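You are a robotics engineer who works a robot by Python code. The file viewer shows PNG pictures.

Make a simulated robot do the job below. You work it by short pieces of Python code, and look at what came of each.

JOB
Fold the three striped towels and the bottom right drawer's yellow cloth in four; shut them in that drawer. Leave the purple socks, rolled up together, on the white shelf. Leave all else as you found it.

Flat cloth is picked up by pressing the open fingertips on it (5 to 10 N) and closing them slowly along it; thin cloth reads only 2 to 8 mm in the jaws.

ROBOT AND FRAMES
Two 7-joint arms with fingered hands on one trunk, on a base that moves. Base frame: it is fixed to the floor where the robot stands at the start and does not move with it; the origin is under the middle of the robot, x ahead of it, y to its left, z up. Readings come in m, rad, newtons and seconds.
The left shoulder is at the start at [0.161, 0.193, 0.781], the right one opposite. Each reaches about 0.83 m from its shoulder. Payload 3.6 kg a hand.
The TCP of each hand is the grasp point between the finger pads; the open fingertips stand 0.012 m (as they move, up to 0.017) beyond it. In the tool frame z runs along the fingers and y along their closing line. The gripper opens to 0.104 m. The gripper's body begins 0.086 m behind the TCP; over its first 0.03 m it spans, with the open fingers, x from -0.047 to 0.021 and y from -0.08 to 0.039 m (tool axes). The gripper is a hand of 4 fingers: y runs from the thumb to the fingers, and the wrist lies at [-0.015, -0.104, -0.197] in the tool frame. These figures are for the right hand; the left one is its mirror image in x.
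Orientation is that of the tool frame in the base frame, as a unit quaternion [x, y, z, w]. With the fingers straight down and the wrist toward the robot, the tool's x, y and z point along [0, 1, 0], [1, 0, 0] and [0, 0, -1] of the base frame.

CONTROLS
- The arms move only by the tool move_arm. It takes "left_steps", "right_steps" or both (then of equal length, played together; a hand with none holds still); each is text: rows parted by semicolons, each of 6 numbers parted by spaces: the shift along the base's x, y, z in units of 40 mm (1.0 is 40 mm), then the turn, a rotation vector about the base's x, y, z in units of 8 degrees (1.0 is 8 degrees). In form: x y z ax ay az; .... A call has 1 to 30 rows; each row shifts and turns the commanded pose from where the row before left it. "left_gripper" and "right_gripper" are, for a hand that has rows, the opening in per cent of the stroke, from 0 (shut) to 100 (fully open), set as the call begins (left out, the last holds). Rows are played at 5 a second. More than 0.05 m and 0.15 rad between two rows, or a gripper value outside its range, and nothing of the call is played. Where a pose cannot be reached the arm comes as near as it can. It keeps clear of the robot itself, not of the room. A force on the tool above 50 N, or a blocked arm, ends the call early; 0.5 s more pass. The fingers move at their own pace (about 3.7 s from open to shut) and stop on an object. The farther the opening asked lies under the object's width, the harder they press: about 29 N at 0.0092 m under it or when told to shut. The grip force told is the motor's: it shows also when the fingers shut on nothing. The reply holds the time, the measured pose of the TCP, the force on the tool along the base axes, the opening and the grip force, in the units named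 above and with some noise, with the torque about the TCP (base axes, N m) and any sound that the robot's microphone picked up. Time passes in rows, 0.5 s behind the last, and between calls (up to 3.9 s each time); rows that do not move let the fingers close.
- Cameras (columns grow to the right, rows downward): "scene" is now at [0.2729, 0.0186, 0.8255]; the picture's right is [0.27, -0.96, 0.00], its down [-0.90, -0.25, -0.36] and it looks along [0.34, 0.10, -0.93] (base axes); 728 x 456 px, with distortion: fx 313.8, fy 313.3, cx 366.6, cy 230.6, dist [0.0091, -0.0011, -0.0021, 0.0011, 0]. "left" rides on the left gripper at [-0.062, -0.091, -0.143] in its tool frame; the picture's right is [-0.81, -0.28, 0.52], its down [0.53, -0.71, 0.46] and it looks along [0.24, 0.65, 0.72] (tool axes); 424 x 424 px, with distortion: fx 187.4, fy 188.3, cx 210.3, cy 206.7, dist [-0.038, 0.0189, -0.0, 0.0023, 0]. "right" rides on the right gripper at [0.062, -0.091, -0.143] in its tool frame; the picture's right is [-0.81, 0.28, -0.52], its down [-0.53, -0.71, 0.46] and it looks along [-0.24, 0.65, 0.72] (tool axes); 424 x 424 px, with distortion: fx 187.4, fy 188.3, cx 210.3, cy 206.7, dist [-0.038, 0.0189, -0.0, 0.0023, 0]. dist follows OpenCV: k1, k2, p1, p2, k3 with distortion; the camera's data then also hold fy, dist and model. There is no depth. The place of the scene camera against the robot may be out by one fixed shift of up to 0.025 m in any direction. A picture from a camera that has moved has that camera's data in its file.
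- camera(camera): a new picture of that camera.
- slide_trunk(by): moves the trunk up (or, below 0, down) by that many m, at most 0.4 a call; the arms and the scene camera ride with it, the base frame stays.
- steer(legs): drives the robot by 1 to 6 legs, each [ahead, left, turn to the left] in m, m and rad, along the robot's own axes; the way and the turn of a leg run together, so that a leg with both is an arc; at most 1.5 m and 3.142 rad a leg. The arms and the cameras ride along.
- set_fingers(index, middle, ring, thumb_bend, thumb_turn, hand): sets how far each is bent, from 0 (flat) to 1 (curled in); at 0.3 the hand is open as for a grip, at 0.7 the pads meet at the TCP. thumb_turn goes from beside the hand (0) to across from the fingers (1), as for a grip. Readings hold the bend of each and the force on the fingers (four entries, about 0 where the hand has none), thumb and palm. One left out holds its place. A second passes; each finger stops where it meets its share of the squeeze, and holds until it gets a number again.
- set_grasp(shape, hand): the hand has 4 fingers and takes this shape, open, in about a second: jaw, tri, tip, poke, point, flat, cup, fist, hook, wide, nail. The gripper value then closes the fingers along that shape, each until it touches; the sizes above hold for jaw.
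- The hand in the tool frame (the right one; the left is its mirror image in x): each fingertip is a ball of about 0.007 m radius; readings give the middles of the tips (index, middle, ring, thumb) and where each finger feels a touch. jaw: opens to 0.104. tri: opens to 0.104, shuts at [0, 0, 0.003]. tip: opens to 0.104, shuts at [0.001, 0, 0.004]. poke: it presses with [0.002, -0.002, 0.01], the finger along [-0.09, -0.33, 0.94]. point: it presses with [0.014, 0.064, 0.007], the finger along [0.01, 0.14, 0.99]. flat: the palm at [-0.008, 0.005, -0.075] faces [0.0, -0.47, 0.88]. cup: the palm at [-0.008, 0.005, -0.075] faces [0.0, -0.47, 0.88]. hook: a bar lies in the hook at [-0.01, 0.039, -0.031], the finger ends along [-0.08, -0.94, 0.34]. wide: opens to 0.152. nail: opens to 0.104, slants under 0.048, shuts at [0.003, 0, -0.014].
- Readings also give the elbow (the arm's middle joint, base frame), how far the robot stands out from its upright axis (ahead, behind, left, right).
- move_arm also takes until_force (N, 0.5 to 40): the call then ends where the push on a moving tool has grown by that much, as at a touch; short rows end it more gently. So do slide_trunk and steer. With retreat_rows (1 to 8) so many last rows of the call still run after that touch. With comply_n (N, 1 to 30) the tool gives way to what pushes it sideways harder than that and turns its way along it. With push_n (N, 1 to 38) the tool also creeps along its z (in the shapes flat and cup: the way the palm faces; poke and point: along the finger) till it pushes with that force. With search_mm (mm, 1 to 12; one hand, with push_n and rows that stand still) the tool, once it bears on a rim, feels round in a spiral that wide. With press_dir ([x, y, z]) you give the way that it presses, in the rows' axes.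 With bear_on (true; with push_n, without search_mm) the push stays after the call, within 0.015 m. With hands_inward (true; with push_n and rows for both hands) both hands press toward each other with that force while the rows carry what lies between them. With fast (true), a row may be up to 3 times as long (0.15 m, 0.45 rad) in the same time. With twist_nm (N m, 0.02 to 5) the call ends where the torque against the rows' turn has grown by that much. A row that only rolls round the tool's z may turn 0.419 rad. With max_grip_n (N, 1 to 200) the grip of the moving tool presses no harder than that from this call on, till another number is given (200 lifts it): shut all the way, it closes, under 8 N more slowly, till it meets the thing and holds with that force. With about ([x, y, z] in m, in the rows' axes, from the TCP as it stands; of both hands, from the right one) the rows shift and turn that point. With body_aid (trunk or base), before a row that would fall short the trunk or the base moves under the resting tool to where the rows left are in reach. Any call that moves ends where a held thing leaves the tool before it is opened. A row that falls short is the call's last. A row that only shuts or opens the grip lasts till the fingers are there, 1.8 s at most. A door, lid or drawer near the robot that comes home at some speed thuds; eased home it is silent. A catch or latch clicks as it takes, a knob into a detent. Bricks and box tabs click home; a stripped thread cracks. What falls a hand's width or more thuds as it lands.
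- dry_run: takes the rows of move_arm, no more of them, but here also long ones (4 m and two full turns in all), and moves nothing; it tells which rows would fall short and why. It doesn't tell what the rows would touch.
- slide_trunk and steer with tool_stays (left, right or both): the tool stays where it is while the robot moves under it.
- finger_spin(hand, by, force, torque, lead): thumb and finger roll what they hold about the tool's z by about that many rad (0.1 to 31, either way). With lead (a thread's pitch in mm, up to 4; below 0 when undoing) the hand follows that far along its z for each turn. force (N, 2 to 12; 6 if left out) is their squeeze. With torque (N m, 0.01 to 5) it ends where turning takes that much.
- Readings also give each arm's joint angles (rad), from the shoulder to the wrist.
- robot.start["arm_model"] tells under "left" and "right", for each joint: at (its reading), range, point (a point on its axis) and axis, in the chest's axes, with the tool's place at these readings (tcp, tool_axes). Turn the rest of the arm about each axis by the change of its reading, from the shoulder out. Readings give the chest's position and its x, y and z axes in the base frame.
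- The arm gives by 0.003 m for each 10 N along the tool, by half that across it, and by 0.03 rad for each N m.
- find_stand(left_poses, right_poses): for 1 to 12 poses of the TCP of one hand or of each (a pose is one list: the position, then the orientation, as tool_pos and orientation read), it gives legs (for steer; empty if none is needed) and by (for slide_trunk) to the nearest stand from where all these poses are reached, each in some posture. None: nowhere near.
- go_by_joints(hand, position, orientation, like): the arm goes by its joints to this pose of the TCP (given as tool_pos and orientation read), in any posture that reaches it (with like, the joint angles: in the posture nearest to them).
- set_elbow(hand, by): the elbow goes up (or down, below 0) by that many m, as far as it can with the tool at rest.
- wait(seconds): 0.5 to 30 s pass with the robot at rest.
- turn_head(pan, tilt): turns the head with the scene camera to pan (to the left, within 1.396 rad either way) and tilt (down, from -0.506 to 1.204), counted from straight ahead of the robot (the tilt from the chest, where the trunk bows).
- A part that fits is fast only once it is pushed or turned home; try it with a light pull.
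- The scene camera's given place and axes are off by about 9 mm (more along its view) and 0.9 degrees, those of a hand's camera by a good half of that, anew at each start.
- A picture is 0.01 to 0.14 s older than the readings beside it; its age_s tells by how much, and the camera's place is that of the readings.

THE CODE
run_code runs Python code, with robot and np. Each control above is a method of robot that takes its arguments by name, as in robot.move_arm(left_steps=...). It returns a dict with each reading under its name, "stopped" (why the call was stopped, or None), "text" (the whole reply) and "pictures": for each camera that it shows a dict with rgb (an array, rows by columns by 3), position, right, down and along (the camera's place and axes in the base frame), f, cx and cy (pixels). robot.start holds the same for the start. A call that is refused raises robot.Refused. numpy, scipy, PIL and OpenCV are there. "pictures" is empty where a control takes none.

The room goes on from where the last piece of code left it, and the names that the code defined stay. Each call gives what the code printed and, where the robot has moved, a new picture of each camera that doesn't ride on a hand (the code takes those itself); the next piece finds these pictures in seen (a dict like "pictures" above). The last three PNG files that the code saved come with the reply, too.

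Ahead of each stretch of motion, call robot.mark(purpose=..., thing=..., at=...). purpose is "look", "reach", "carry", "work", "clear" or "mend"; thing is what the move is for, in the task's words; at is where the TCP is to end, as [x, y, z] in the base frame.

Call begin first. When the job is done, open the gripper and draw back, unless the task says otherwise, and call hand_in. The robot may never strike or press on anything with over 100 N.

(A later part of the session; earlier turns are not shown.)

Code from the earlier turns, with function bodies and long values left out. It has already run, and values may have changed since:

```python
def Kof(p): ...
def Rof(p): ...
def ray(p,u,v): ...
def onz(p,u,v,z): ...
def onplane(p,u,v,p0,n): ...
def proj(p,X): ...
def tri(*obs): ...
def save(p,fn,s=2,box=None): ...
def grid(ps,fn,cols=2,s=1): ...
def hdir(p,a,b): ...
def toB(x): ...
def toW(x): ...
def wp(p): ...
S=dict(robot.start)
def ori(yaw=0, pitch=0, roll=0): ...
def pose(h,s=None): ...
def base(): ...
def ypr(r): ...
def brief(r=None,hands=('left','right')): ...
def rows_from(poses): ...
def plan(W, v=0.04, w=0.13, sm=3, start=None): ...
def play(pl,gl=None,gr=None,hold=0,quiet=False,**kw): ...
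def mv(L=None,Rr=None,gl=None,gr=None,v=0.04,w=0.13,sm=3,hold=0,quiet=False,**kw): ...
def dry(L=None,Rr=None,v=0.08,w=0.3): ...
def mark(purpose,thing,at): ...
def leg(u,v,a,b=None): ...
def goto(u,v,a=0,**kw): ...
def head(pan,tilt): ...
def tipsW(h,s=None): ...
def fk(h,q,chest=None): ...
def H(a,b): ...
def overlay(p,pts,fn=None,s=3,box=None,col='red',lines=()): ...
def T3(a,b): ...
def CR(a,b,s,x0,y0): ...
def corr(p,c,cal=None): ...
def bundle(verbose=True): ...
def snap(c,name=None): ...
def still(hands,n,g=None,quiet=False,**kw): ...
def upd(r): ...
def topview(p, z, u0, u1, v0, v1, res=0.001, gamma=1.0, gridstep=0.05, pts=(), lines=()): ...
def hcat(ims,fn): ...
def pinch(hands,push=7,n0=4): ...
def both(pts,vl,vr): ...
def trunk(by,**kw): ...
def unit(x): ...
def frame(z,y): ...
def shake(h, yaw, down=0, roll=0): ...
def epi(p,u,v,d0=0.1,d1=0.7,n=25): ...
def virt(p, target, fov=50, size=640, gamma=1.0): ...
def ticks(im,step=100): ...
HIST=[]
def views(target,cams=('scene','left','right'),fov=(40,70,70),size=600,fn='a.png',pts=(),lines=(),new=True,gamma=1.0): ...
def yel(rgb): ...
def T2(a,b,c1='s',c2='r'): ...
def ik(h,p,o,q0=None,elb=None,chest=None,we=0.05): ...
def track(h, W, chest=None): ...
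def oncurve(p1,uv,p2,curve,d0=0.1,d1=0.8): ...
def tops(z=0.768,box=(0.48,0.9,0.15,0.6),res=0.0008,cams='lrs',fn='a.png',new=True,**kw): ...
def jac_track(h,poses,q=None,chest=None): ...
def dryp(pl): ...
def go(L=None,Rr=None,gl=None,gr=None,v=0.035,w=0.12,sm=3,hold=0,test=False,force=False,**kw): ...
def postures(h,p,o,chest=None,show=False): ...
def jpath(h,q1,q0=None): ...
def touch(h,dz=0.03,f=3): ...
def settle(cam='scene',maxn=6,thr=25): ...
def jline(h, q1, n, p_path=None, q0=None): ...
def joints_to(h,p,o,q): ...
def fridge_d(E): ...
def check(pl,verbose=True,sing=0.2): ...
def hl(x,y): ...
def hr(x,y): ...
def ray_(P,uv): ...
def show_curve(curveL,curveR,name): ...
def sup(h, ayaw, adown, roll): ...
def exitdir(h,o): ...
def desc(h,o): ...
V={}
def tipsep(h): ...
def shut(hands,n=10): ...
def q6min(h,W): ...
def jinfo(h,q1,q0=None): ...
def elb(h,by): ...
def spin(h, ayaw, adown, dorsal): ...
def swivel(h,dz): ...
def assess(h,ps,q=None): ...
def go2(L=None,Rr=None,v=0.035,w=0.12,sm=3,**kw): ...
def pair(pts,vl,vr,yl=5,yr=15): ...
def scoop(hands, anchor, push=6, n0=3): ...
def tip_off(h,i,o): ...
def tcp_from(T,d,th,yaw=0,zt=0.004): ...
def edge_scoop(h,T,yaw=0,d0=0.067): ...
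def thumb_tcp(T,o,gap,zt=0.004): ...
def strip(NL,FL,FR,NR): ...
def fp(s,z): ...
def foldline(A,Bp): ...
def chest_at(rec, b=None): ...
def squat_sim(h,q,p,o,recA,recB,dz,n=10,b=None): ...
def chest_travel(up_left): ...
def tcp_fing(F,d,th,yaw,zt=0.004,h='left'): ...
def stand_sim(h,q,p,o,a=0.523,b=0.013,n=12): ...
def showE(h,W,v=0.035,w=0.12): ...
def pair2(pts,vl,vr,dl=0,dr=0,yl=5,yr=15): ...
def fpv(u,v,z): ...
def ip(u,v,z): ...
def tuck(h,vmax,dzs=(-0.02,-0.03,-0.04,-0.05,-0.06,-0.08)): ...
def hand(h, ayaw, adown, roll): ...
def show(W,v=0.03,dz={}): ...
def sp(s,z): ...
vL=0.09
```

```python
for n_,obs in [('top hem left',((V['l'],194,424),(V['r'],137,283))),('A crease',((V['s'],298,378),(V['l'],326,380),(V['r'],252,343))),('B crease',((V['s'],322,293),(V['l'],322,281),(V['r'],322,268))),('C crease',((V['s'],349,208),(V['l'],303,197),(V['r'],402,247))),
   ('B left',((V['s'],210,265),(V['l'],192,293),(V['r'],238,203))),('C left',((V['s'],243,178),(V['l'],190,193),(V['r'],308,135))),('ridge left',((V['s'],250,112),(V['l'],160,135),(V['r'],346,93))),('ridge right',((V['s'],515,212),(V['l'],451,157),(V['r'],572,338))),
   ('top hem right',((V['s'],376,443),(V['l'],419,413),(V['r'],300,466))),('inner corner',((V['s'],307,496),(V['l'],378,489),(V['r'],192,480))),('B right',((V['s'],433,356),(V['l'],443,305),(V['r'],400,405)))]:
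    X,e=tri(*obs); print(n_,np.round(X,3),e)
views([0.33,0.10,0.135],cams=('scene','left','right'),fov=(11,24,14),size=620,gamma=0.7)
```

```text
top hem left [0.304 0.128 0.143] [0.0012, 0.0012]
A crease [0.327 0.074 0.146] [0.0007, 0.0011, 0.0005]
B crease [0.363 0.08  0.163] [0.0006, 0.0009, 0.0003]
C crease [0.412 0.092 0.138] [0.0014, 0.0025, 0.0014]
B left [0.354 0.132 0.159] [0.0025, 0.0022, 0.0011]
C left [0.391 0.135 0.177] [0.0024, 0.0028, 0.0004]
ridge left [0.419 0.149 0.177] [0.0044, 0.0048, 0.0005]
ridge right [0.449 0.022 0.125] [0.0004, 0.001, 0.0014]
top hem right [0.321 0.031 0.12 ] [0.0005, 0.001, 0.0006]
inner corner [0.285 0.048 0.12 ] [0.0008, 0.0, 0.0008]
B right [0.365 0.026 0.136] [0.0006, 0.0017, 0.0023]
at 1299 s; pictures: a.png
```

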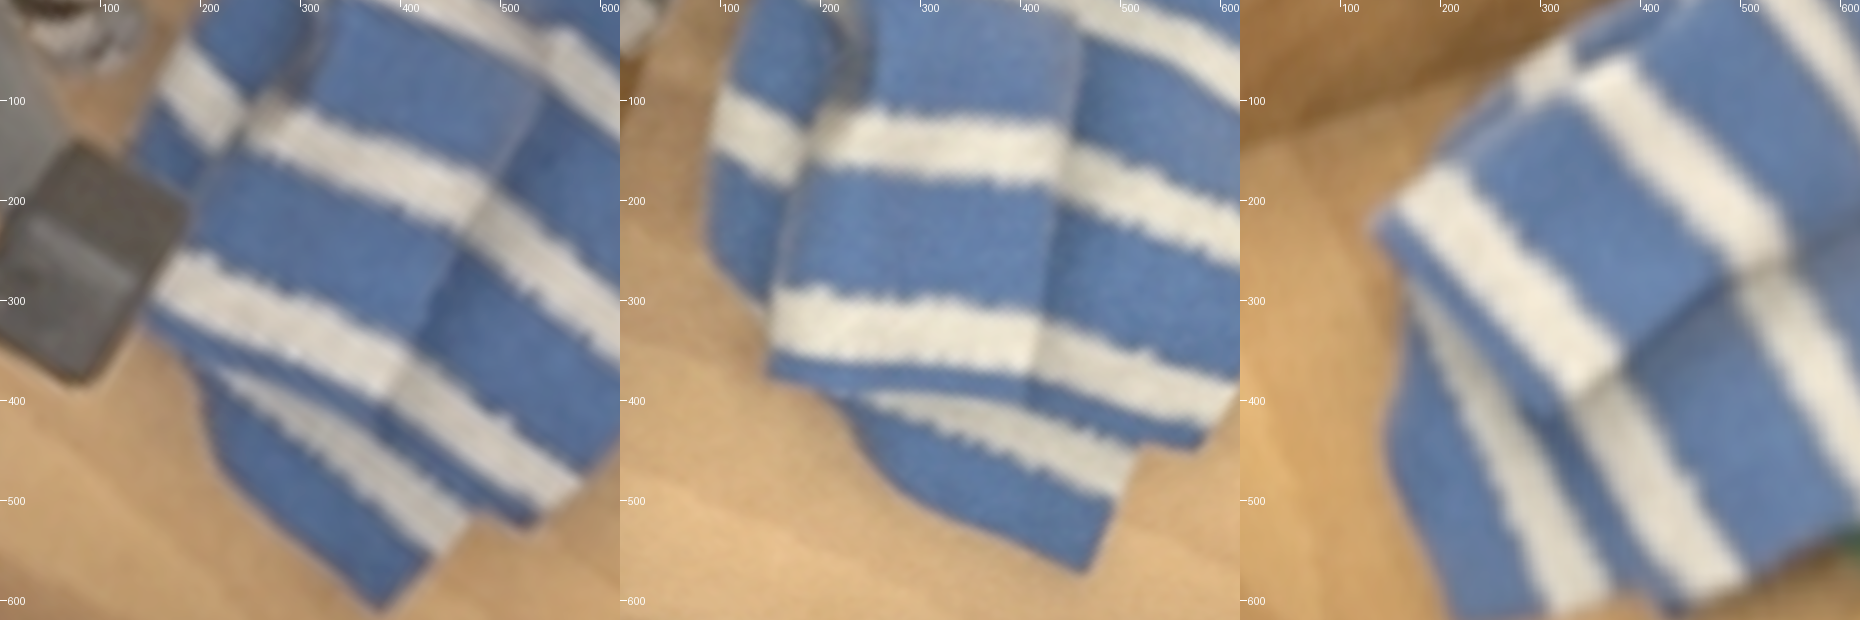

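```python
def FP(u,v,z,pitch,yaw=0,d=0.030): return tcp_fing((u,v,z),d,pitch,yaw)
W=[FP(0.333,0.066,0.175,-22),FP(0.333,0.066,0.132,-22),FP(0.30,0.066,0.132,-28),FP(0.266,0.066,0.132,-33),FP(0.275,0.066,0.19,-30),
   FP(0.44,0.085,0.19,-5),FP(0.462,0.085,0.14,-2),FP(0.512,0.085,0.14,5),FP(0.50,0.06,0.19,2),FP(0.465,-0.055,0.18,-2),FP(0.465,-0.055,0.135,-2),FP(0.52,-0.055,0.135,5),FP(0.45,-0.03,0.21,0)]
for i in (4,8,13): print(go(L=W[:i],test=True))
pl=plan({'left':W[:4]},0.03,0.12,1); T=jac_track('left',pl['left'][1:]); print(T[-1][2][3].round(3),T[-1][2][5].round(3))
print(np.round(S['left_fingertips'],3))
```

```text
l q [ 0.85  0.33 -0.9   1.52  0.17 -1.23  0.87] |q6|>1.16 m j4 0.34 elb [0.1  0.28 0.48] vmax 0.38 zmin 0.48 
test True True
True
  l q [ 1.09  0.18 -0.81  1.03 -0.4  -0.61  1.14] |q6|>0.61 m j4 0.34 elb [0.17 0.23 0.48] vmax 0.37 zmin 0.48 
test True True
True
  l q [ 1.    0.07 -0.89  1.39 -0.38 -1.07  1.04] |q6|>0.71 m j2 0.25 elb [0.14 0.2  0.47] vmax 0.37 zmin 0.47 
test True True
True
[0.096 0.279 0.477] [0.275 0.081 0.366]
[[-0.006  0.025  0.004]
 [ 0.011  0.024  0.004]
 [ 0.027  0.025 -0.001]
 [ 0.    -0.025  0.003]]
at 1299 s; pictures: scene
```

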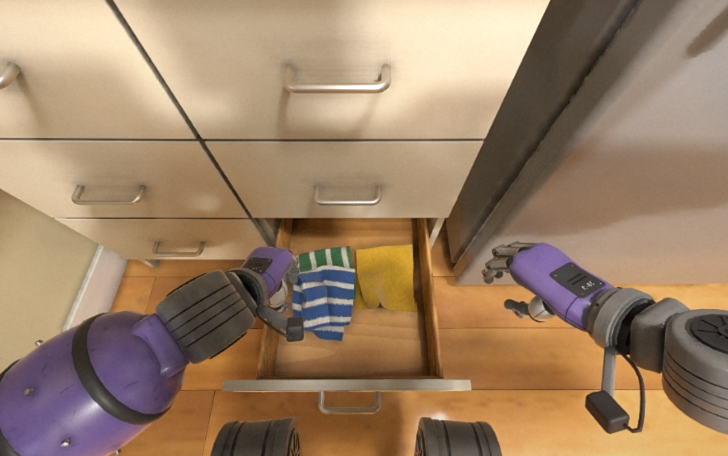

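```python
mark('work','blue striped towel: slide it onto the drawer floor',FP(0.268,0.062,0.132,-33)[0])
go(L=[FP(0.333,0.062,0.19,-22),FP(0.335,0.062,0.15,-22)],gl=15,v=[0.028,0.014])
play(plan({'left':[FP(0.335,0.062,0.122,-22)]},0.004,0.1,1),until_force=2.5,quiet=True)
z=tipsW('left')[:2,2].mean(); print(np.round(tipsW('left'),3).tolist(),S['left_wrist_force'])
pl=plan({'left':[FP(0.30,0.062,z,-28),FP(0.27,0.062,z,-33)]},0.007,0.1,2)
play(pl,push_n=3,press_dir=[0,0,-1])
print(np.round(tipsW('left'),3).tolist())
views([0.33,0.085,0.135],cams=('scene','left','right'),fov=(24,75,30),size=620,gamma=0.8)
```

```text
l q [ 0.9   0.32 -0.89  1.53  0.05 -1.16  0.91] |q6|>1.16 m j4 0.34 elb [0.11 0.28 0.48] vmax 0.38 zmin 0.48 
t 1301.8 stopped None base [-0.0925  0.0052 -0.004 ] chest [0.0586 0.0064 0.7948] trunk [-0.011, 0.525]
  left [0.3228 0.0621 0.1589] ypr [ -0.1 -21.9   0.2] F [-0.1  0.8 -0.2] gap 0.0146 grip 0.0 ff [0.0, 0.0, 0.0, 0.0, 0.0, 0.0] elb [0.11 0.28 0.48]
[[0.336, 0.056, 0.13], [0.336, 0.073, 0.131], [0.337, 0.089, 0.135], [0.307, 0.063, 0.143]] [-0.5, 0.7, 1.7]
t 1306.4 stopped None base [-0.0925  0.0052 -0.004 ] chest [0.0585 0.0064 0.7948] trunk [-0.011, 0.525]
  left [0.2595 0.0622 0.1417] ypr [  0.1 -33.1  -0. ] F [0.7 0.6 2.2] gap 0.0151 grip 0.0 ff [0.1, 0.0, 0.0, 0.1, 0.0, 0.0] elb [0.1  0.27 0.48]
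[[0.269, 0.056, 0.13], [0.269, 0.074, 0.131], [0.272, 0.09, 0.134], [0.244, 0.063, 0.148]]
at 1306 s; pictures: scene, a.png
```

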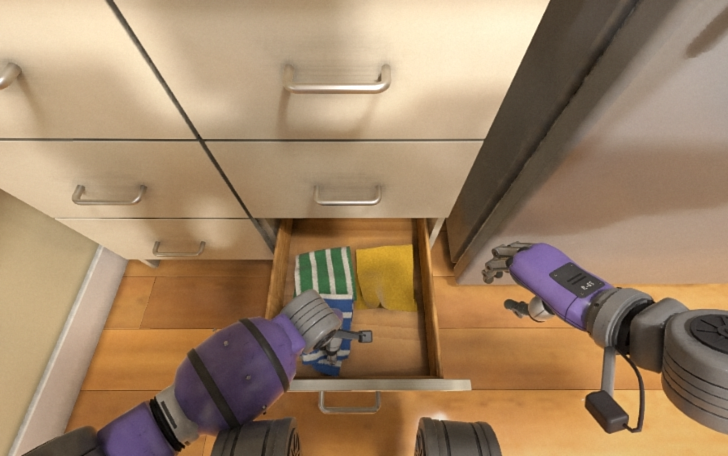

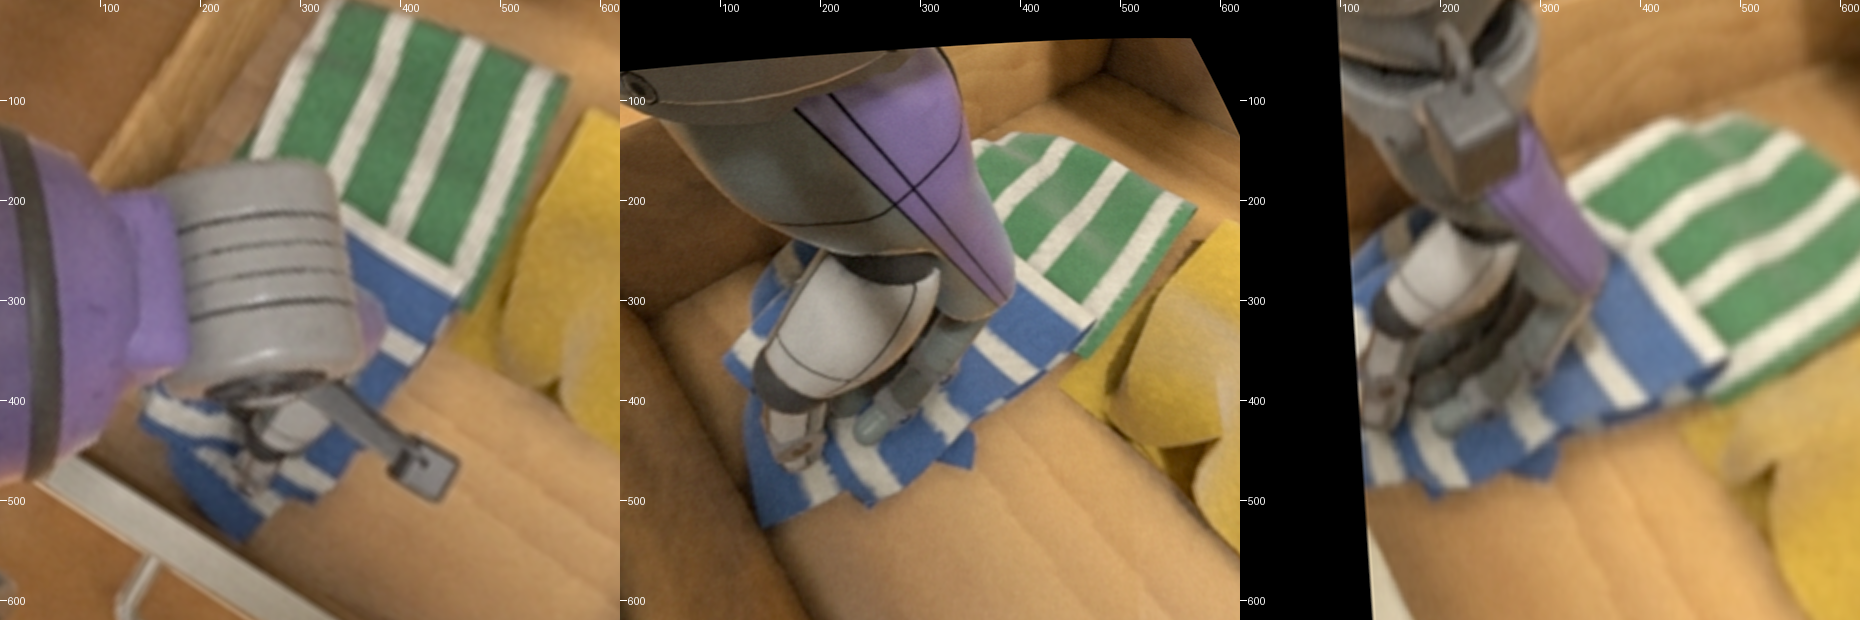

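```python
mark('reach','green striped towel',FP(0.462,0.085,0.14,-2)[0])
go(L=[FP(0.275,0.062,0.175,-32),FP(0.36,0.085,0.215,-15),FP(0.45,0.09,0.195,-3)],v=[0.012,0.025,0.025])
views([0.30,0.07,0.125],cams=('scene','left','right'),fov=(18,55,24),size=620,gamma=0.8)
```

```text
l q [ 0.97  0.36 -0.83  1.53 -0.13 -0.98  0.96] |q6|>0.98 m j6 0.66 elb [0.13 0.29 0.49] vmax 0.31 zmin 0.48 
t 1309.6 stopped None base [-0.0925  0.0052 -0.004 ] chest [0.0586 0.0064 0.7948] trunk [-0.011, 0.525]
  left [0.4347 0.0902 0.198 ] ypr [-0.1 -3.1 -0.3] F [ 0.4  0.9 -0.5] gap 0.0156 grip 0.1 ff [0.0, 0.1, 0.0, 0.0, 0.1, 0.1] elb [0.13 0.29 0.48]
at 1310 s; pictures: scene, a.png
```

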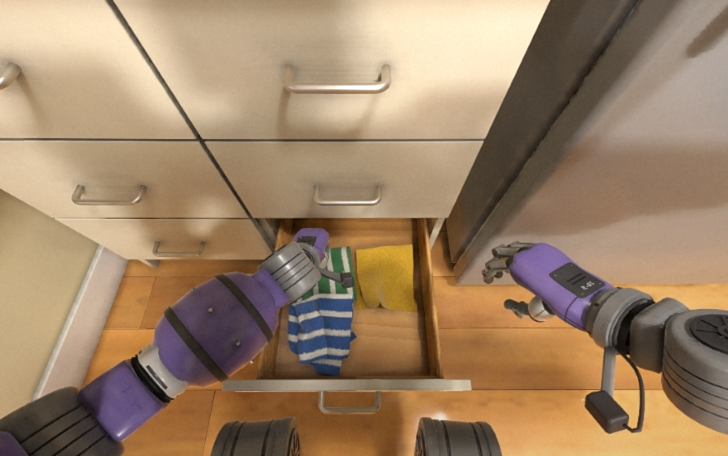

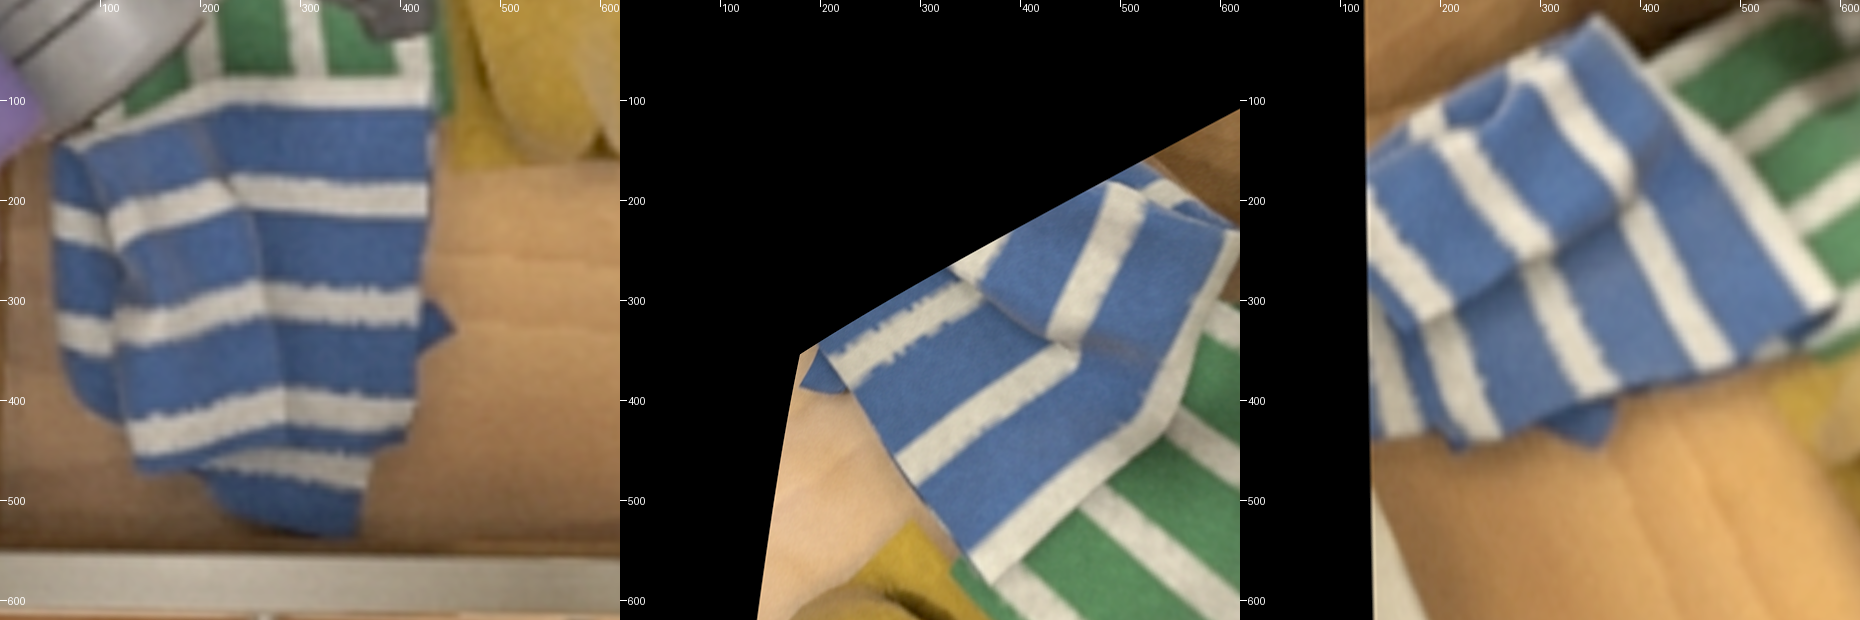

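```python
def slide(u0,u1,v,zs,p0=4,p1=10,push=2.5):
    go(L=[FP(u0,v,zs+0.028,p0)],v=0.02)
    play(plan({'left':[FP(u0,v,zs-0.01,p0)]},0.004,0.1,1),until_force=2,quiet=True)
    z=tipsW('left')[:2,2].mean(); print(np.round(tipsW('left'),3).tolist(),S['left_wrist_force'])
    pl=plan({'left':[FP(u1,v,z+0.002,p1)]},0.008,0.1,2); assert check(pl) and dryp(pl)
    play(pl,push_n=push,press_dir=[0,0,-1]); print(np.round(tipsW('left'),3).tolist())
mark('work','green striped towel: slide it to the back',FP(0.55,0.088,0.135,10)[0])
slide(0.468,0.55,0.088,0.137)
go(L=[FP(0.535,0.085,0.18,8),FP(0.47,0.0,0.19,4),FP(0.465,-0.058,0.175,4)],v=[0.014,0.028,0.02])
views([0.45,0.04,0.125],cams=('scene','left','right'),fov=(30,85,40),size=620,gamma=0.8)
```

```text
l q [ 0.95  0.28 -0.8   1.34 -0.36 -0.76  1.08] |q6|>0.76 m j2 0.68 elb [0.13 0.27 0.48] vmax 0.28 zmin 0.48 
t 1311.5 stopped None base [-0.0925  0.0052 -0.004 ] chest [0.0586 0.0064 0.795 ] trunk [-0.011, 0.525]
  left [0.4534 0.0884 0.1684] ypr [-0.1  4.1 -0.1] F [ 0.6  0.4 -0.2] gap 0.0156 grip 0.1 ff [0.1, 0.0, 0.1, 0.0, 0.1, 0.1] elb [0.13 0.27 0.48]
[[0.468, 0.08, 0.132], [0.468, 0.099, 0.132], [0.467, 0.115, 0.135], [0.437, 0.088, 0.13]] [0.5, 0.9, 1.3]
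  l q [ 1.16  0.08 -0.73  0.77 -0.68 -0.43  1.33] |q6|>0.43 m j2 0.48 elb [0.19 0.2  0.49] vmax 0.25 zmin 0.48 
t 1317.1 stopped None base [-0.0925  0.0052 -0.004 ] chest [0.0585 0.0063 0.795 ] trunk [-0.012, 0.525]
  left [0.5356 0.0875 0.1347] ypr [0.1 9.8 0.3] F [-0.4  0.2  2.7] gap 0.0161 grip 0.1 ff [0.1, 0.0, 0.0, 0.0, 0.0, 0.0] elb [0.2  0.2  0.49]
[[0.551, 0.08, 0.134], [0.551, 0.099, 0.134], [0.55, 0.115, 0.138], [0.52, 0.088, 0.129]]
  l q [ 1.02 -0.08 -0.85  1.09 -0.59 -0.87  1.17] |q6|>0.45 m j2 0.32 elb [0.15 0.15 0.48] vmax 0.24 zmin 0.47 
t 1320.2 stopped None base [-0.0925  0.0052 -0.004 ] chest [0.0586 0.0064 0.7949] trunk [-0.012, 0.525]
  left [ 0.4487 -0.0573  0.1778] ypr [-0.1  4.4  0. ] F [ 0.9  0.6 -0.5] gap 0.0161 grip 0.0 ff [0.1, 0.1, 0.0, 0.1, 0.0, 0.0] elb [0.16 0.17 0.48]
at 1320 s; pictures: scene, a.png
```

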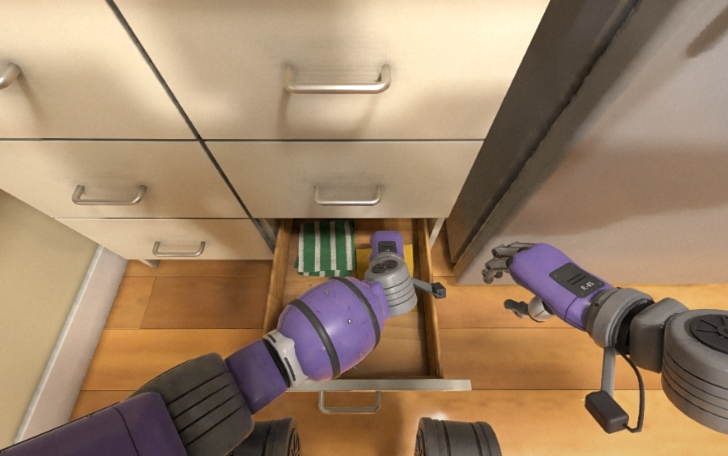

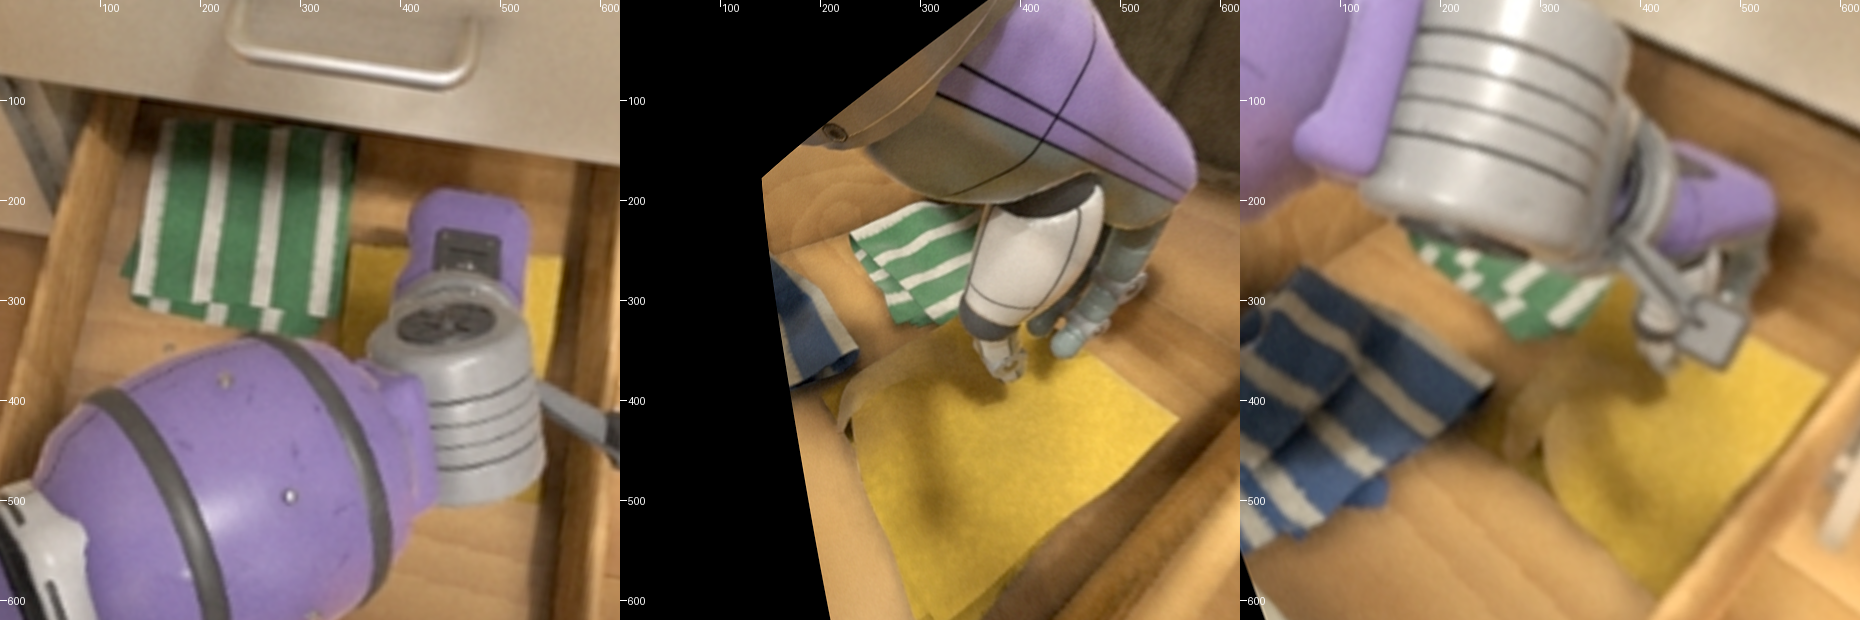

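```python
def slide(u0,u1,v,zs,p0=4,p1=10,push=2.5,yaw=0):
    go(L=[FP(u0,v,zs+0.025,p0,yaw)],v=0.02)
    play(plan({'left':[FP(u0,v,zs-0.012,p0,yaw)]},0.004,0.1,1),until_force=2,quiet=True)
    z=tipsW('left')[:2,2].mean(); print(np.round(tipsW('left'),3).tolist(),S['left_wrist_force'])
    pl=plan({'left':[FP(u1,v,z+0.002,p1,yaw)]},0.008,0.1,2); assert check(pl) and dryp(pl)
    play(pl,push_n=push,press_dir=[0,0,-1]); print(np.round(tipsW('left'),3).tolist())
mark('work','yellow cloth: slide it to the back',FP(0.548,-0.055,0.135,10)[0])
slide(0.47,0.548,-0.055,0.134,yaw=-10)
mark('reach','blue striped towel',(0.375,0.09,0.135))
go(L=[FP(0.535,-0.05,0.18,8,-10),((0.44,0.05,0.215),ori(-3,0,0)),((0.385,0.095,0.225),ori(0,-3,0))],v=[0.014,0.028,0.02],gl=65)
views([0.36,0.085,0.135],cams=('scene','left','right'),fov=(30,75,30),size=620,gamma=0.8)
tops(0.128,box=(0.20,0.62,-0.15,0.20),res=0.0007,cams='sr',fn='b.png',new=False)
```

```text
l q [ 1.12  0.02 -1.03  1.04 -0.42 -0.75  1.15] |q6|>0.75 m j2 0.38 elb [0.18 0.18 0.49] vmax 0.18 zmin 0.48 
t 1321.4 stopped None base [-0.0925  0.0052 -0.004 ] chest [0.0586 0.0064 0.7949] trunk [-0.012, 0.525]
  left [ 0.4552 -0.0527  0.1613] ypr [-9.9  3.9  0.1] F [ 0.5  0.3 -0.3] gap 0.0161 grip 0.1 ff [0.0, 0.1, 0.1, 0.0, 0.0, 0.0] elb [0.18 0.18 0.48]
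[[0.469, -0.063, 0.131], [0.473, -0.045, 0.133], [0.475, -0.029, 0.136], [0.441, -0.05, 0.131]] [0.4, 1.4, 2.3]
  l q [ 1.33 -0.24 -0.81  0.32 -1.05 -0.34  1.64] |q6|>0.34 m j2 0.10 elb [0.23 0.1  0.53] vmax 0.16 zmin 0.49 
DRY: left hand would fall short: row 10 (row 10: the arm is stretched; short by 0.008 m and 0.017 rad; no clear posture reaches the last pose from here; it does with the base 0.071 m ahead and -0.071 to the left; with body_aid the robot looks for a place from which the rows are in reach)
Traceback (most recent call last):
  File "code423", line 8, in <module>
    slide(0.47,0.548,-0.055,0.134,yaw=-10)
    ~~~~~^^^^^^^^^^^^^^^^^^^^^^^^^^^^^^^^^
  File "code423", line 5, in slide
    pl=plan({'left':[FP(u1,v,z+0.002,p1,yaw)]},0.008,0.1,2); assert check(pl) and dryp(pl)
                                                                    ^^^^^^^^^^^^^^^^^^^^^^
AssertionError
at 1324 s; pictures: scene
```

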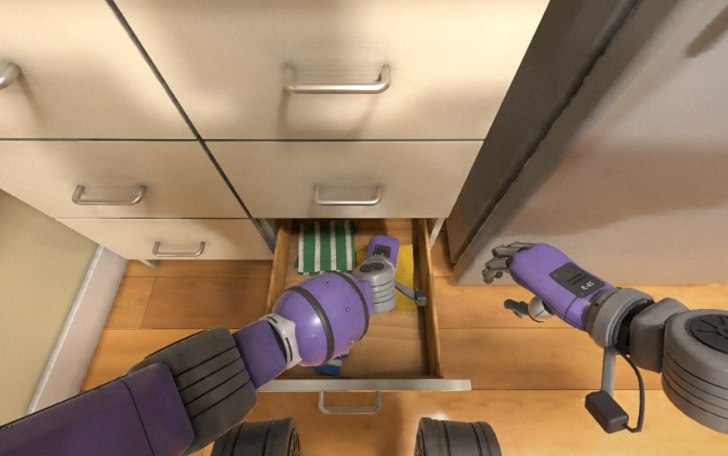

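```python
z=0.132
for u1,p1 in [(0.545,13),(0.541,12),(0.536,11)]:
    pl=plan({'left':[FP(u1,-0.053,z+0.003,p1,-10)]},0.008,0.1,2)
    if check(pl) and dryp(pl): break
print(u1); play(pl,push_n=2.5,press_dir=[0,0,-1]); print(np.round(tipsW('left'),3).tolist())
mark('reach','blue striped towel',(0.375,0.09,0.135))
go(L=[FP(0.525,-0.05,0.18,8,-10),((0.44,0.05,0.215),ori(-3,0,0)),((0.385,0.095,0.225),ori(0,-3,0))],v=[0.014,0.028,0.02],gl=65)
views([0.34,0.085,0.135],cams=('scene','left','right'),fov=(30,75,30),size=620,gamma=0.8)
tops(0.128,box=(0.20,0.62,-0.15,0.20),res=0.0007,cams='sr',fn='b.png',new=False)
```

```text
l q [ 1.35 -0.24 -1.02  0.25 -1.16 -0.37  1.97] |q6|>0.37 m j2 0.16 elb [0.23 0.1  0.53] vmax 0.16 zmin 0.49 
DRY: left hand would fall short: row 10 (row 10: the arm is stretched; short by 0.005 m and 0.017 rad; no clear posture reaches the last pose from here; it does with the base 0.071 m ahead and -0.071 to the left; with body_aid the robot looks for a place from which the rows are in reach)
  l q [ 1.37 -0.25 -1.14  0.22 -1.04 -0.38  1.98] |q6|>0.38 m j2 0.14 elb [0.24 0.09 0.53] vmax 0.16 zmin 0.49 
0.541
>> left hand out of reach, approached as far as the arm can: row 10 (row 10: the arm is stretched; short by 0.002 m and 0.0 rad)
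t 1326.3 stopped None base [-0.0925  0.0052 -0.004 ] chest [0.0585 0.0064 0.7949] trunk [-0.012, 0.525]
  left [ 0.5231 -0.0491  0.1369] ypr [-10.4  11.6  -0.1] F [-0.2 -0.2  1.9] gap 0.014 grip 0.0 ff [0.0, 0.0, 0.0, 0.0, 0.1, 0.0] elb [0.23 0.1  0.53]
[[0.538, -0.058, 0.136], [0.54, -0.041, 0.137], [0.542, -0.025, 0.14], [0.509, -0.046, 0.131]]
  l q [ 0.88  0.48 -0.89  1.78 -0.17 -1.09  1.05] |q6|>0.42 m j2 0.23 elb [0.11 0.32 0.49] vmax 0.32 zmin 0.48 
t 1329.7 stopped None base [-0.0925  0.0052 -0.004 ] chest [0.0586 0.0064 0.7952] trunk [-0.011, 0.525]
  left [0.3846 0.0949 0.2237] ypr [ 0.1 -2.9 -0.2] F [ 0.5  0.5 -0.4] gap 0.066 grip 0.1 ff [0.0, 0.0, 0.0, 0.0, 0.0, 0.0] elb [0.13 0.34 0.5 ]
at 1330 s; pictures: scene, a.png, b.png
```

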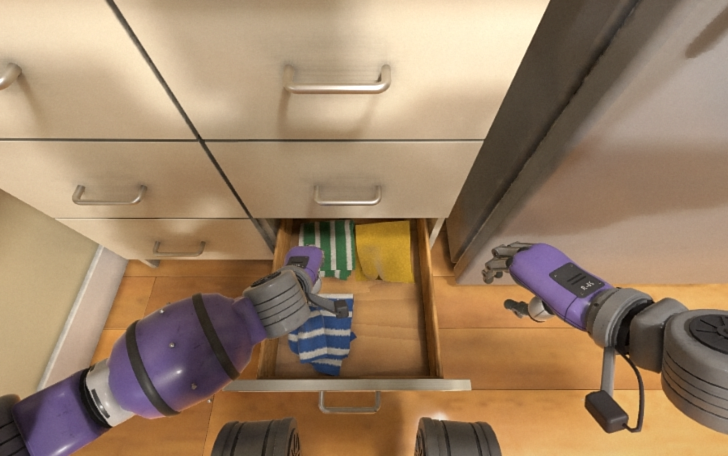

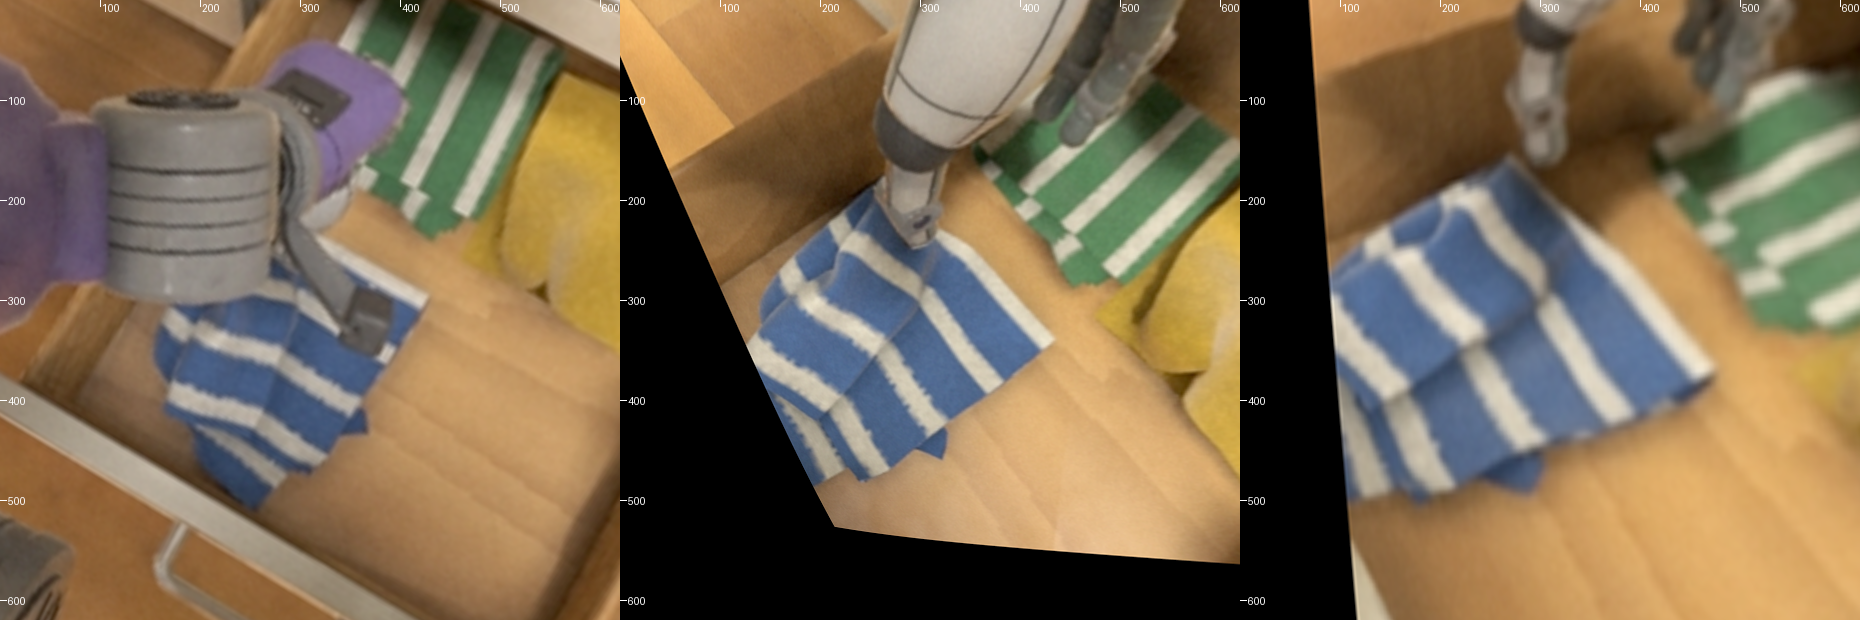

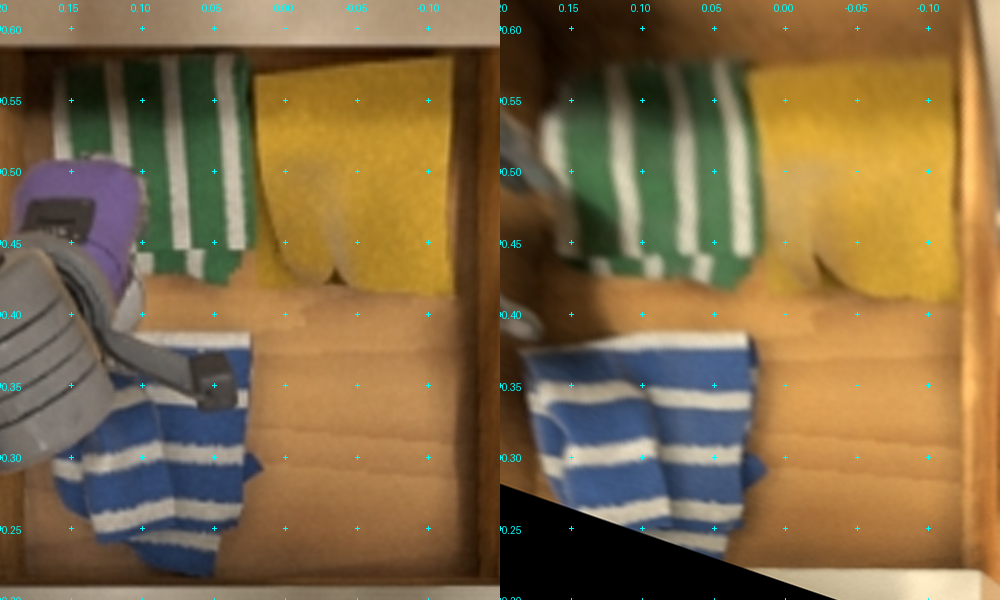

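```python
o=ori(0,-2,0); G=np.array([0.366,0.088,0.128])
go(L=[(G+[0.003,0,0.05],o)],gl=52,v=0.016,hold=1)
play(plan({'left':[(G+[0,0,-0.006],o)]},0.005,0.1,1),until_force=2,quiet=True)
print(np.round(tipsW('left'),3).tolist())
scoop(['left'],{'left':'thumb'})
views([0.33,0.085,0.135],cams=('scene','left','right'),fov=(26,70,26),size=620,gamma=0.8)
```

```text
l q [ 0.92  0.47 -1.04  1.61 -0.28 -0.98  1.25] |q6|>0.98 m j4 0.75 elb [0.11 0.32 0.49] vmax 0.33 zmin 0.49 
t 1331.2 stopped None base [-0.0925  0.0052 -0.004 ] chest [0.0587 0.0063 0.7943] trunk [-0.011, 0.525]
  left [0.3689 0.0881 0.1779] ypr [-0.1 -1.8  0.4] F [-0.   0.4 -0.4] gap 0.0533 grip 0.0 ff [0.0, 0.0, 0.1, 0.0, 0.1, 0.0] elb [0.12 0.32 0.49]
[[0.402, 0.082, 0.127], [0.402, 0.098, 0.126], [0.404, 0.116, 0.131], [0.333, 0.087, 0.13]]
t 1335.1 stopped None base [-0.0925  0.0052 -0.004 ] chest [0.0585 0.0063 0.7943] trunk [-0.01, 0.526]
  left [0.3682 0.0877 0.1315] ypr [-0.1 -2.3 -0.3] F [ 0.3 -0.6  5.2] gap 0.0541 grip 0.1 ff [0.0, 1.9, 0.0, 0.1, 0.1, 0.0] elb [0.12 0.29 0.48]
t 1338.3 stopped None base [-0.0925  0.0052 -0.004 ] chest [0.0584 0.0064 0.7944] trunk [-0.01, 0.526]
  left [0.3413 0.0887 0.1325] ypr [-0.1 -2.  -0.2] F [0.9 1.8 7.5] gap 0.0 grip 29.6 ff [0.0, 0.1, 0.0, 0.0, 0.0, 0.0] elb [0.1  0.3  0.48]
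  tipsep left [0.0113 0.0114 0.0087]
[[0.344, 0.081, 0.13], [0.344, 0.096, 0.129], [0.341, 0.116, 0.132], [0.333, 0.086, 0.13]]
at 1339 s; pictures: scene, a.png
```

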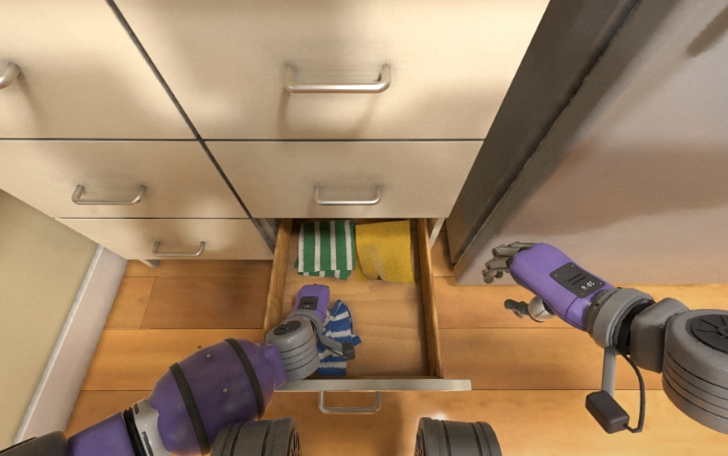

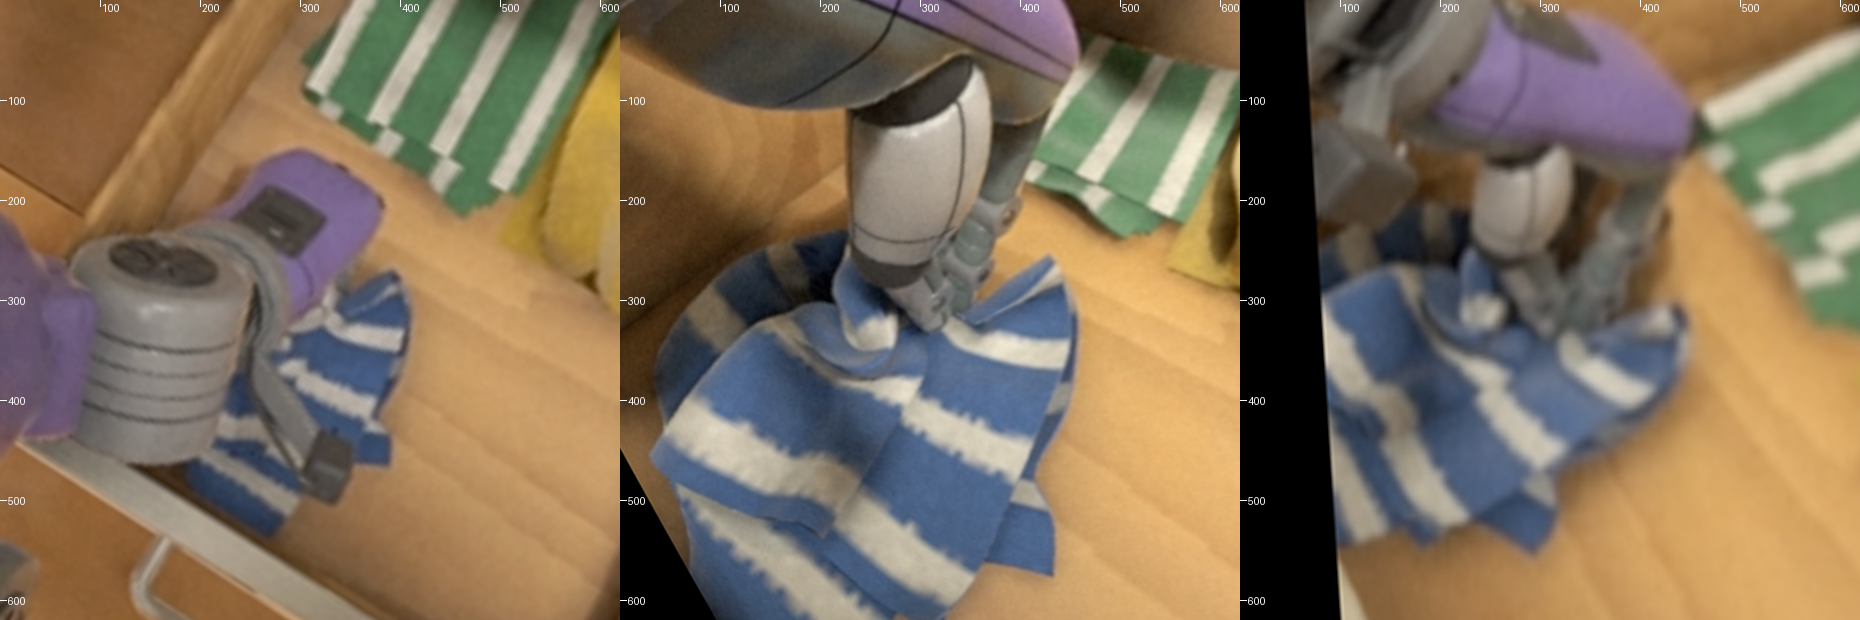

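```python
last=None
for i,p_ in enumerate(HIST):
    s=p_.get('S')
    if s is None or s.get('left_grasp_force',0)<20: continue
    t=np.array(s['left_fingertips']); sep=tuple(np.round(t[:3,1]-t[3,1],4))
    if last is not None and np.abs(np.array(sep)-np.array(last)).max()<0.0008: continue
    last=sep; print(i,round(s['t']),np.round(toW(np.array(s['left_tool_pos'])),2),[float(x) for x in sep],np.round(t[:,0],3),s['left_finger_gap'])
```

```text
0 145 [0.67 0.32 1.2 ] [0.014, 0.0145, 0.0151] [-0.007  0.011  0.028 -0.   ] 0.0
5 150 [0.66 0.32 1.2 ] [0.0132, 0.0137, 0.0143] [-0.007  0.011  0.028  0.   ] 0.0
27 200 [0.63 0.36 0.83] [0.0149, 0.0128, 0.0121] [-0.006  0.011  0.028 -0.002] 0.0
74 288 [0.79 0.15 0.86] [0.0094, 0.0058, 0.0057] [-0.006  0.009  0.028 -0.   ] 0.0
75 292 [0.64 0.18 0.99] [0.0103, 0.0066, 0.0055] [-0.007  0.009  0.028 -0.001] 0.0
84 319 [0.75 0.26 1.17] [0.0079, 0.002, 0.0031] [-0.007  0.01   0.028  0.   ] 0.0
95 345 [0.74 0.41 1.1 ] [0.0103, -0.0002, 0.0043] [-0.007  0.009  0.028 -0.002] 0.0
98 352 [0.66 0.46 1.09] [0.0091, -0.001, 0.0031] [-0.007  0.01   0.028 -0.001] 0.0
104 362 [0.74 0.49 0.88] [0.0105, -0.0005, 0.0031] [-0.007  0.01   0.028 -0.001] 0.0
120 386 [0.69 0.28 0.77] [0.0194, 0.019, 0.0141] [-0.007  0.01   0.027 -0.   ] 0.0042
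123 390 [0.69 0.36 0.84] [0.0173, 0.0168, 0.0104] [-0.008  0.012  0.028 -0.002] 0.001
163 445 [0.44 0.57 0.81] [0.0073, 0.0041, 0.0033] [-0.008  0.01   0.027  0.   ] 0.0
165 448 [0.47 0.52 1.  ] [0.0081, 0.0052, 0.0028] [-0.006  0.01   0.027 -0.   ] 0.0
167 465 [0.75 0.29 1.2 ] [0.004, 0.0003, -0.0013] [-0.006  0.013  0.027  0.002] 0.0
170 474 [0.75 0.27 1.19] [0.0046, -0.0014, -0.0025] [-0.008  0.012  0.027  0.001] 0.0
184 498 [0.8  0.48 0.88] [0.0039, -0.003, -0.0041] [-0.007  0.012  0.027 -0.   ] 0.0
187 504 [0.7  0.48 0.79] [0.005, -0.0019, -0.003] [-0.007  0.012  0.027  0.   ] 0.0
204 533 [0.73 0.29 0.77] [0.0159, 0.0133, 0.0091] [-0.006  0.01   0.027 -0.001] 0.0
206 536 [0.72 0.37 0.84] [0.0148, 0.0099, 0.0067] [-0.007  0.009  0.027 -0.001] 0.0
221 561 [0.7  0.46 0.77] [0.0155, 0.0126, 0.0112] [-0.005  0.013  0.028  0.001] 0.0
223 564 [0.71 0.44 0.92] [0.0135, 0.0141, 0.0107] [-0.007  0.013  0.028  0.002] 0.0
225 586 [0.35 0.21 0.45] [0.0121, 0.0132, 0.0093] [-0.007  0.012  0.028  0.   ] 0.0
232 622 [0.47 0.09 0.14] [0.012, 0.0141, 0.0092] [-0.007  0.012  0.028  0.001] 0.0
243 646 [0.48 0.29 0.78] [0.0143, 0.0135, 0.0094] [-0.005  0.013  0.028  0.   ] 0.0
246 649 [0.5  0.29 0.93] [0.0129, 0.0096, 0.008] [-0.007  0.013  0.028  0.   ] 0.0
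252 671 [ 0.47 -0.06  0.15] [0.0125, 0.0092, 0.0067] [-0.008  0.011  0.028 -0.001] 0.0
286 748 [0.68 0.22 1.11] [0.0118, 0.0077, 0.0073] [-0.007  0.011  0.027  0.   ] 0.0
289 758 [0.75 0.3  1.21] [0.0102, 0.0068, 0.0064] [-0.007  0.011  0.027  0.   ] 0.0
292 762 [0.77 0.29 1.2 ] [0.009, 0.0056, 0.0052] [-0.007  0.011  0.027  0.001] 0.0
295 771 [0.76 0.28 1.19] [0.0094, 0.0072, 0.0056] [-0.007  0.013  0.027  0.002] 0.0
301 786 [0.78 0.29 1.17] [0.0081, 0.0059, 0.0043] [-0.007  0.013  0.027  0.001] 0.0
331 833 [0.75 0.27 0.77] [0.0134, 0.012, 0.0099] [-0.006  0.013  0.028 -0.   ] 0.0
334 835 [0.75 0.28 0.8 ] [0.0133, 0.0114, 0.0082] [-0.007  0.01   0.028 -0.001] 0.0
353 853 [0.73 0.44 0.79] [0.0003, -0.0023, -0.0017] [-0.006  0.012  0.028  0.002] 0.0
366 870 [0.72 0.46 0.77] [-0.0285, -0.007, -0.0137] [-0.006  0.009  0.025  0.009] 0.0
378 897 [0.74 0.41 0.77] [0.0168, 0.0158, 0.0149] [-0.006  0.012  0.028  0.001] 0.0
382 899 [0.73 0.41 0.82] [0.0164, 0.0156, 0.0124] [-0.006  0.011  0.027 -0.   ] 0.0
391 927 [0.36 0.18 0.47] [0.0157, 0.0164, 0.0117] [-0.006  0.01   0.027  0.002] 0.0
393 956 [0.37 0.13 0.44] [0.0157, 0.0156, 0.0117] [-0.006  0.012  0.027  0.002] 0.0
429 1034 [0.1  0.52 0.81] [0.0071, 0.0023, 0.0038] [-0.006  0.011  0.027  0.001] 0.0
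432 1054 [0.76 0.31 1.2 ] [0.005, 0.001, 0.0014] [-0.006  0.01   0.027  0.002] 0.0
435 1059 [0.77 0.29 1.18] [0.0064, 0.001, 0.0014] [-0.006  0.01   0.027  0.002] 0.0
441 1070 [0.71 0.27 1.17] [0.0041, 0.0008, 0.0] [-0.007  0.01   0.027  0.001] 0.0
469 1120 [0.69 0.26 1.03] [0.0112, 0.0055, 0.0062] [-0.008  0.012  0.028 -0.   ] 0.0
471 1129 [0.8  0.27 1.17] [0.0093, 0.003, 0.0043] [-0.008  0.012  0.028  0.001] 0.0
480 1145 [0.8  0.29 1.18] [0.0078, 0.0035, 0.0043] [-0.007  0.012  0.028  0.001] 0.0
483 1151 [0.8  0.29 1.18] [0.0061, 0.0016, 0.0024] [-0.007  0.012  0.028  0.001] 0.0
489 1157 [0.76 0.28 1.16] [0.002, 0.0046, 0.0025] [-0.008  0.012  0.028  0.002] 0.0
494 1162 [0.8  0.26 1.17] [0.0033, 0.0059, 0.0025] [-0.006  0.013  0.028  0.002] 0.0
499 1167 [0.8  0.26 1.17] [0.002, 0.0057, 0.0025] [-0.007  0.012  0.028  0.002] 0.0
505 1182 [0.66 0.47 1.09] [0.0027, 0.0032, 0.0] [-0.008  0.012  0.028  0.002] 0.0
521 1216 [0.74 0.37 0.77] [0.013, 0.0137, 0.009] [-0.005  0.01   0.028 -0.001] 0.0
533 1245 [0.36 0.19 0.48] [0.0113, 0.0099, 0.0073] [-0.005  0.01   0.028 -0.001] 0.0
535 1274 [0.39 0.13 0.46] [0.0126, 0.0094, 0.0067] [-0.006  0.01   0.028 -0.001] 0.0
541 1284 [0.31 0.09 0.3 ] [0.0102, 0.0083, 0.0056] [-0.006  0.01   0.028 -0.001] 0.0
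571 1338 [0.34 0.09 0.13] [0.0113, 0.0114, 0.0087] [-0.007  0.007  0.028 -0.003] 0.0
at 1339 s; pictures: none, as the robot has not moved
```

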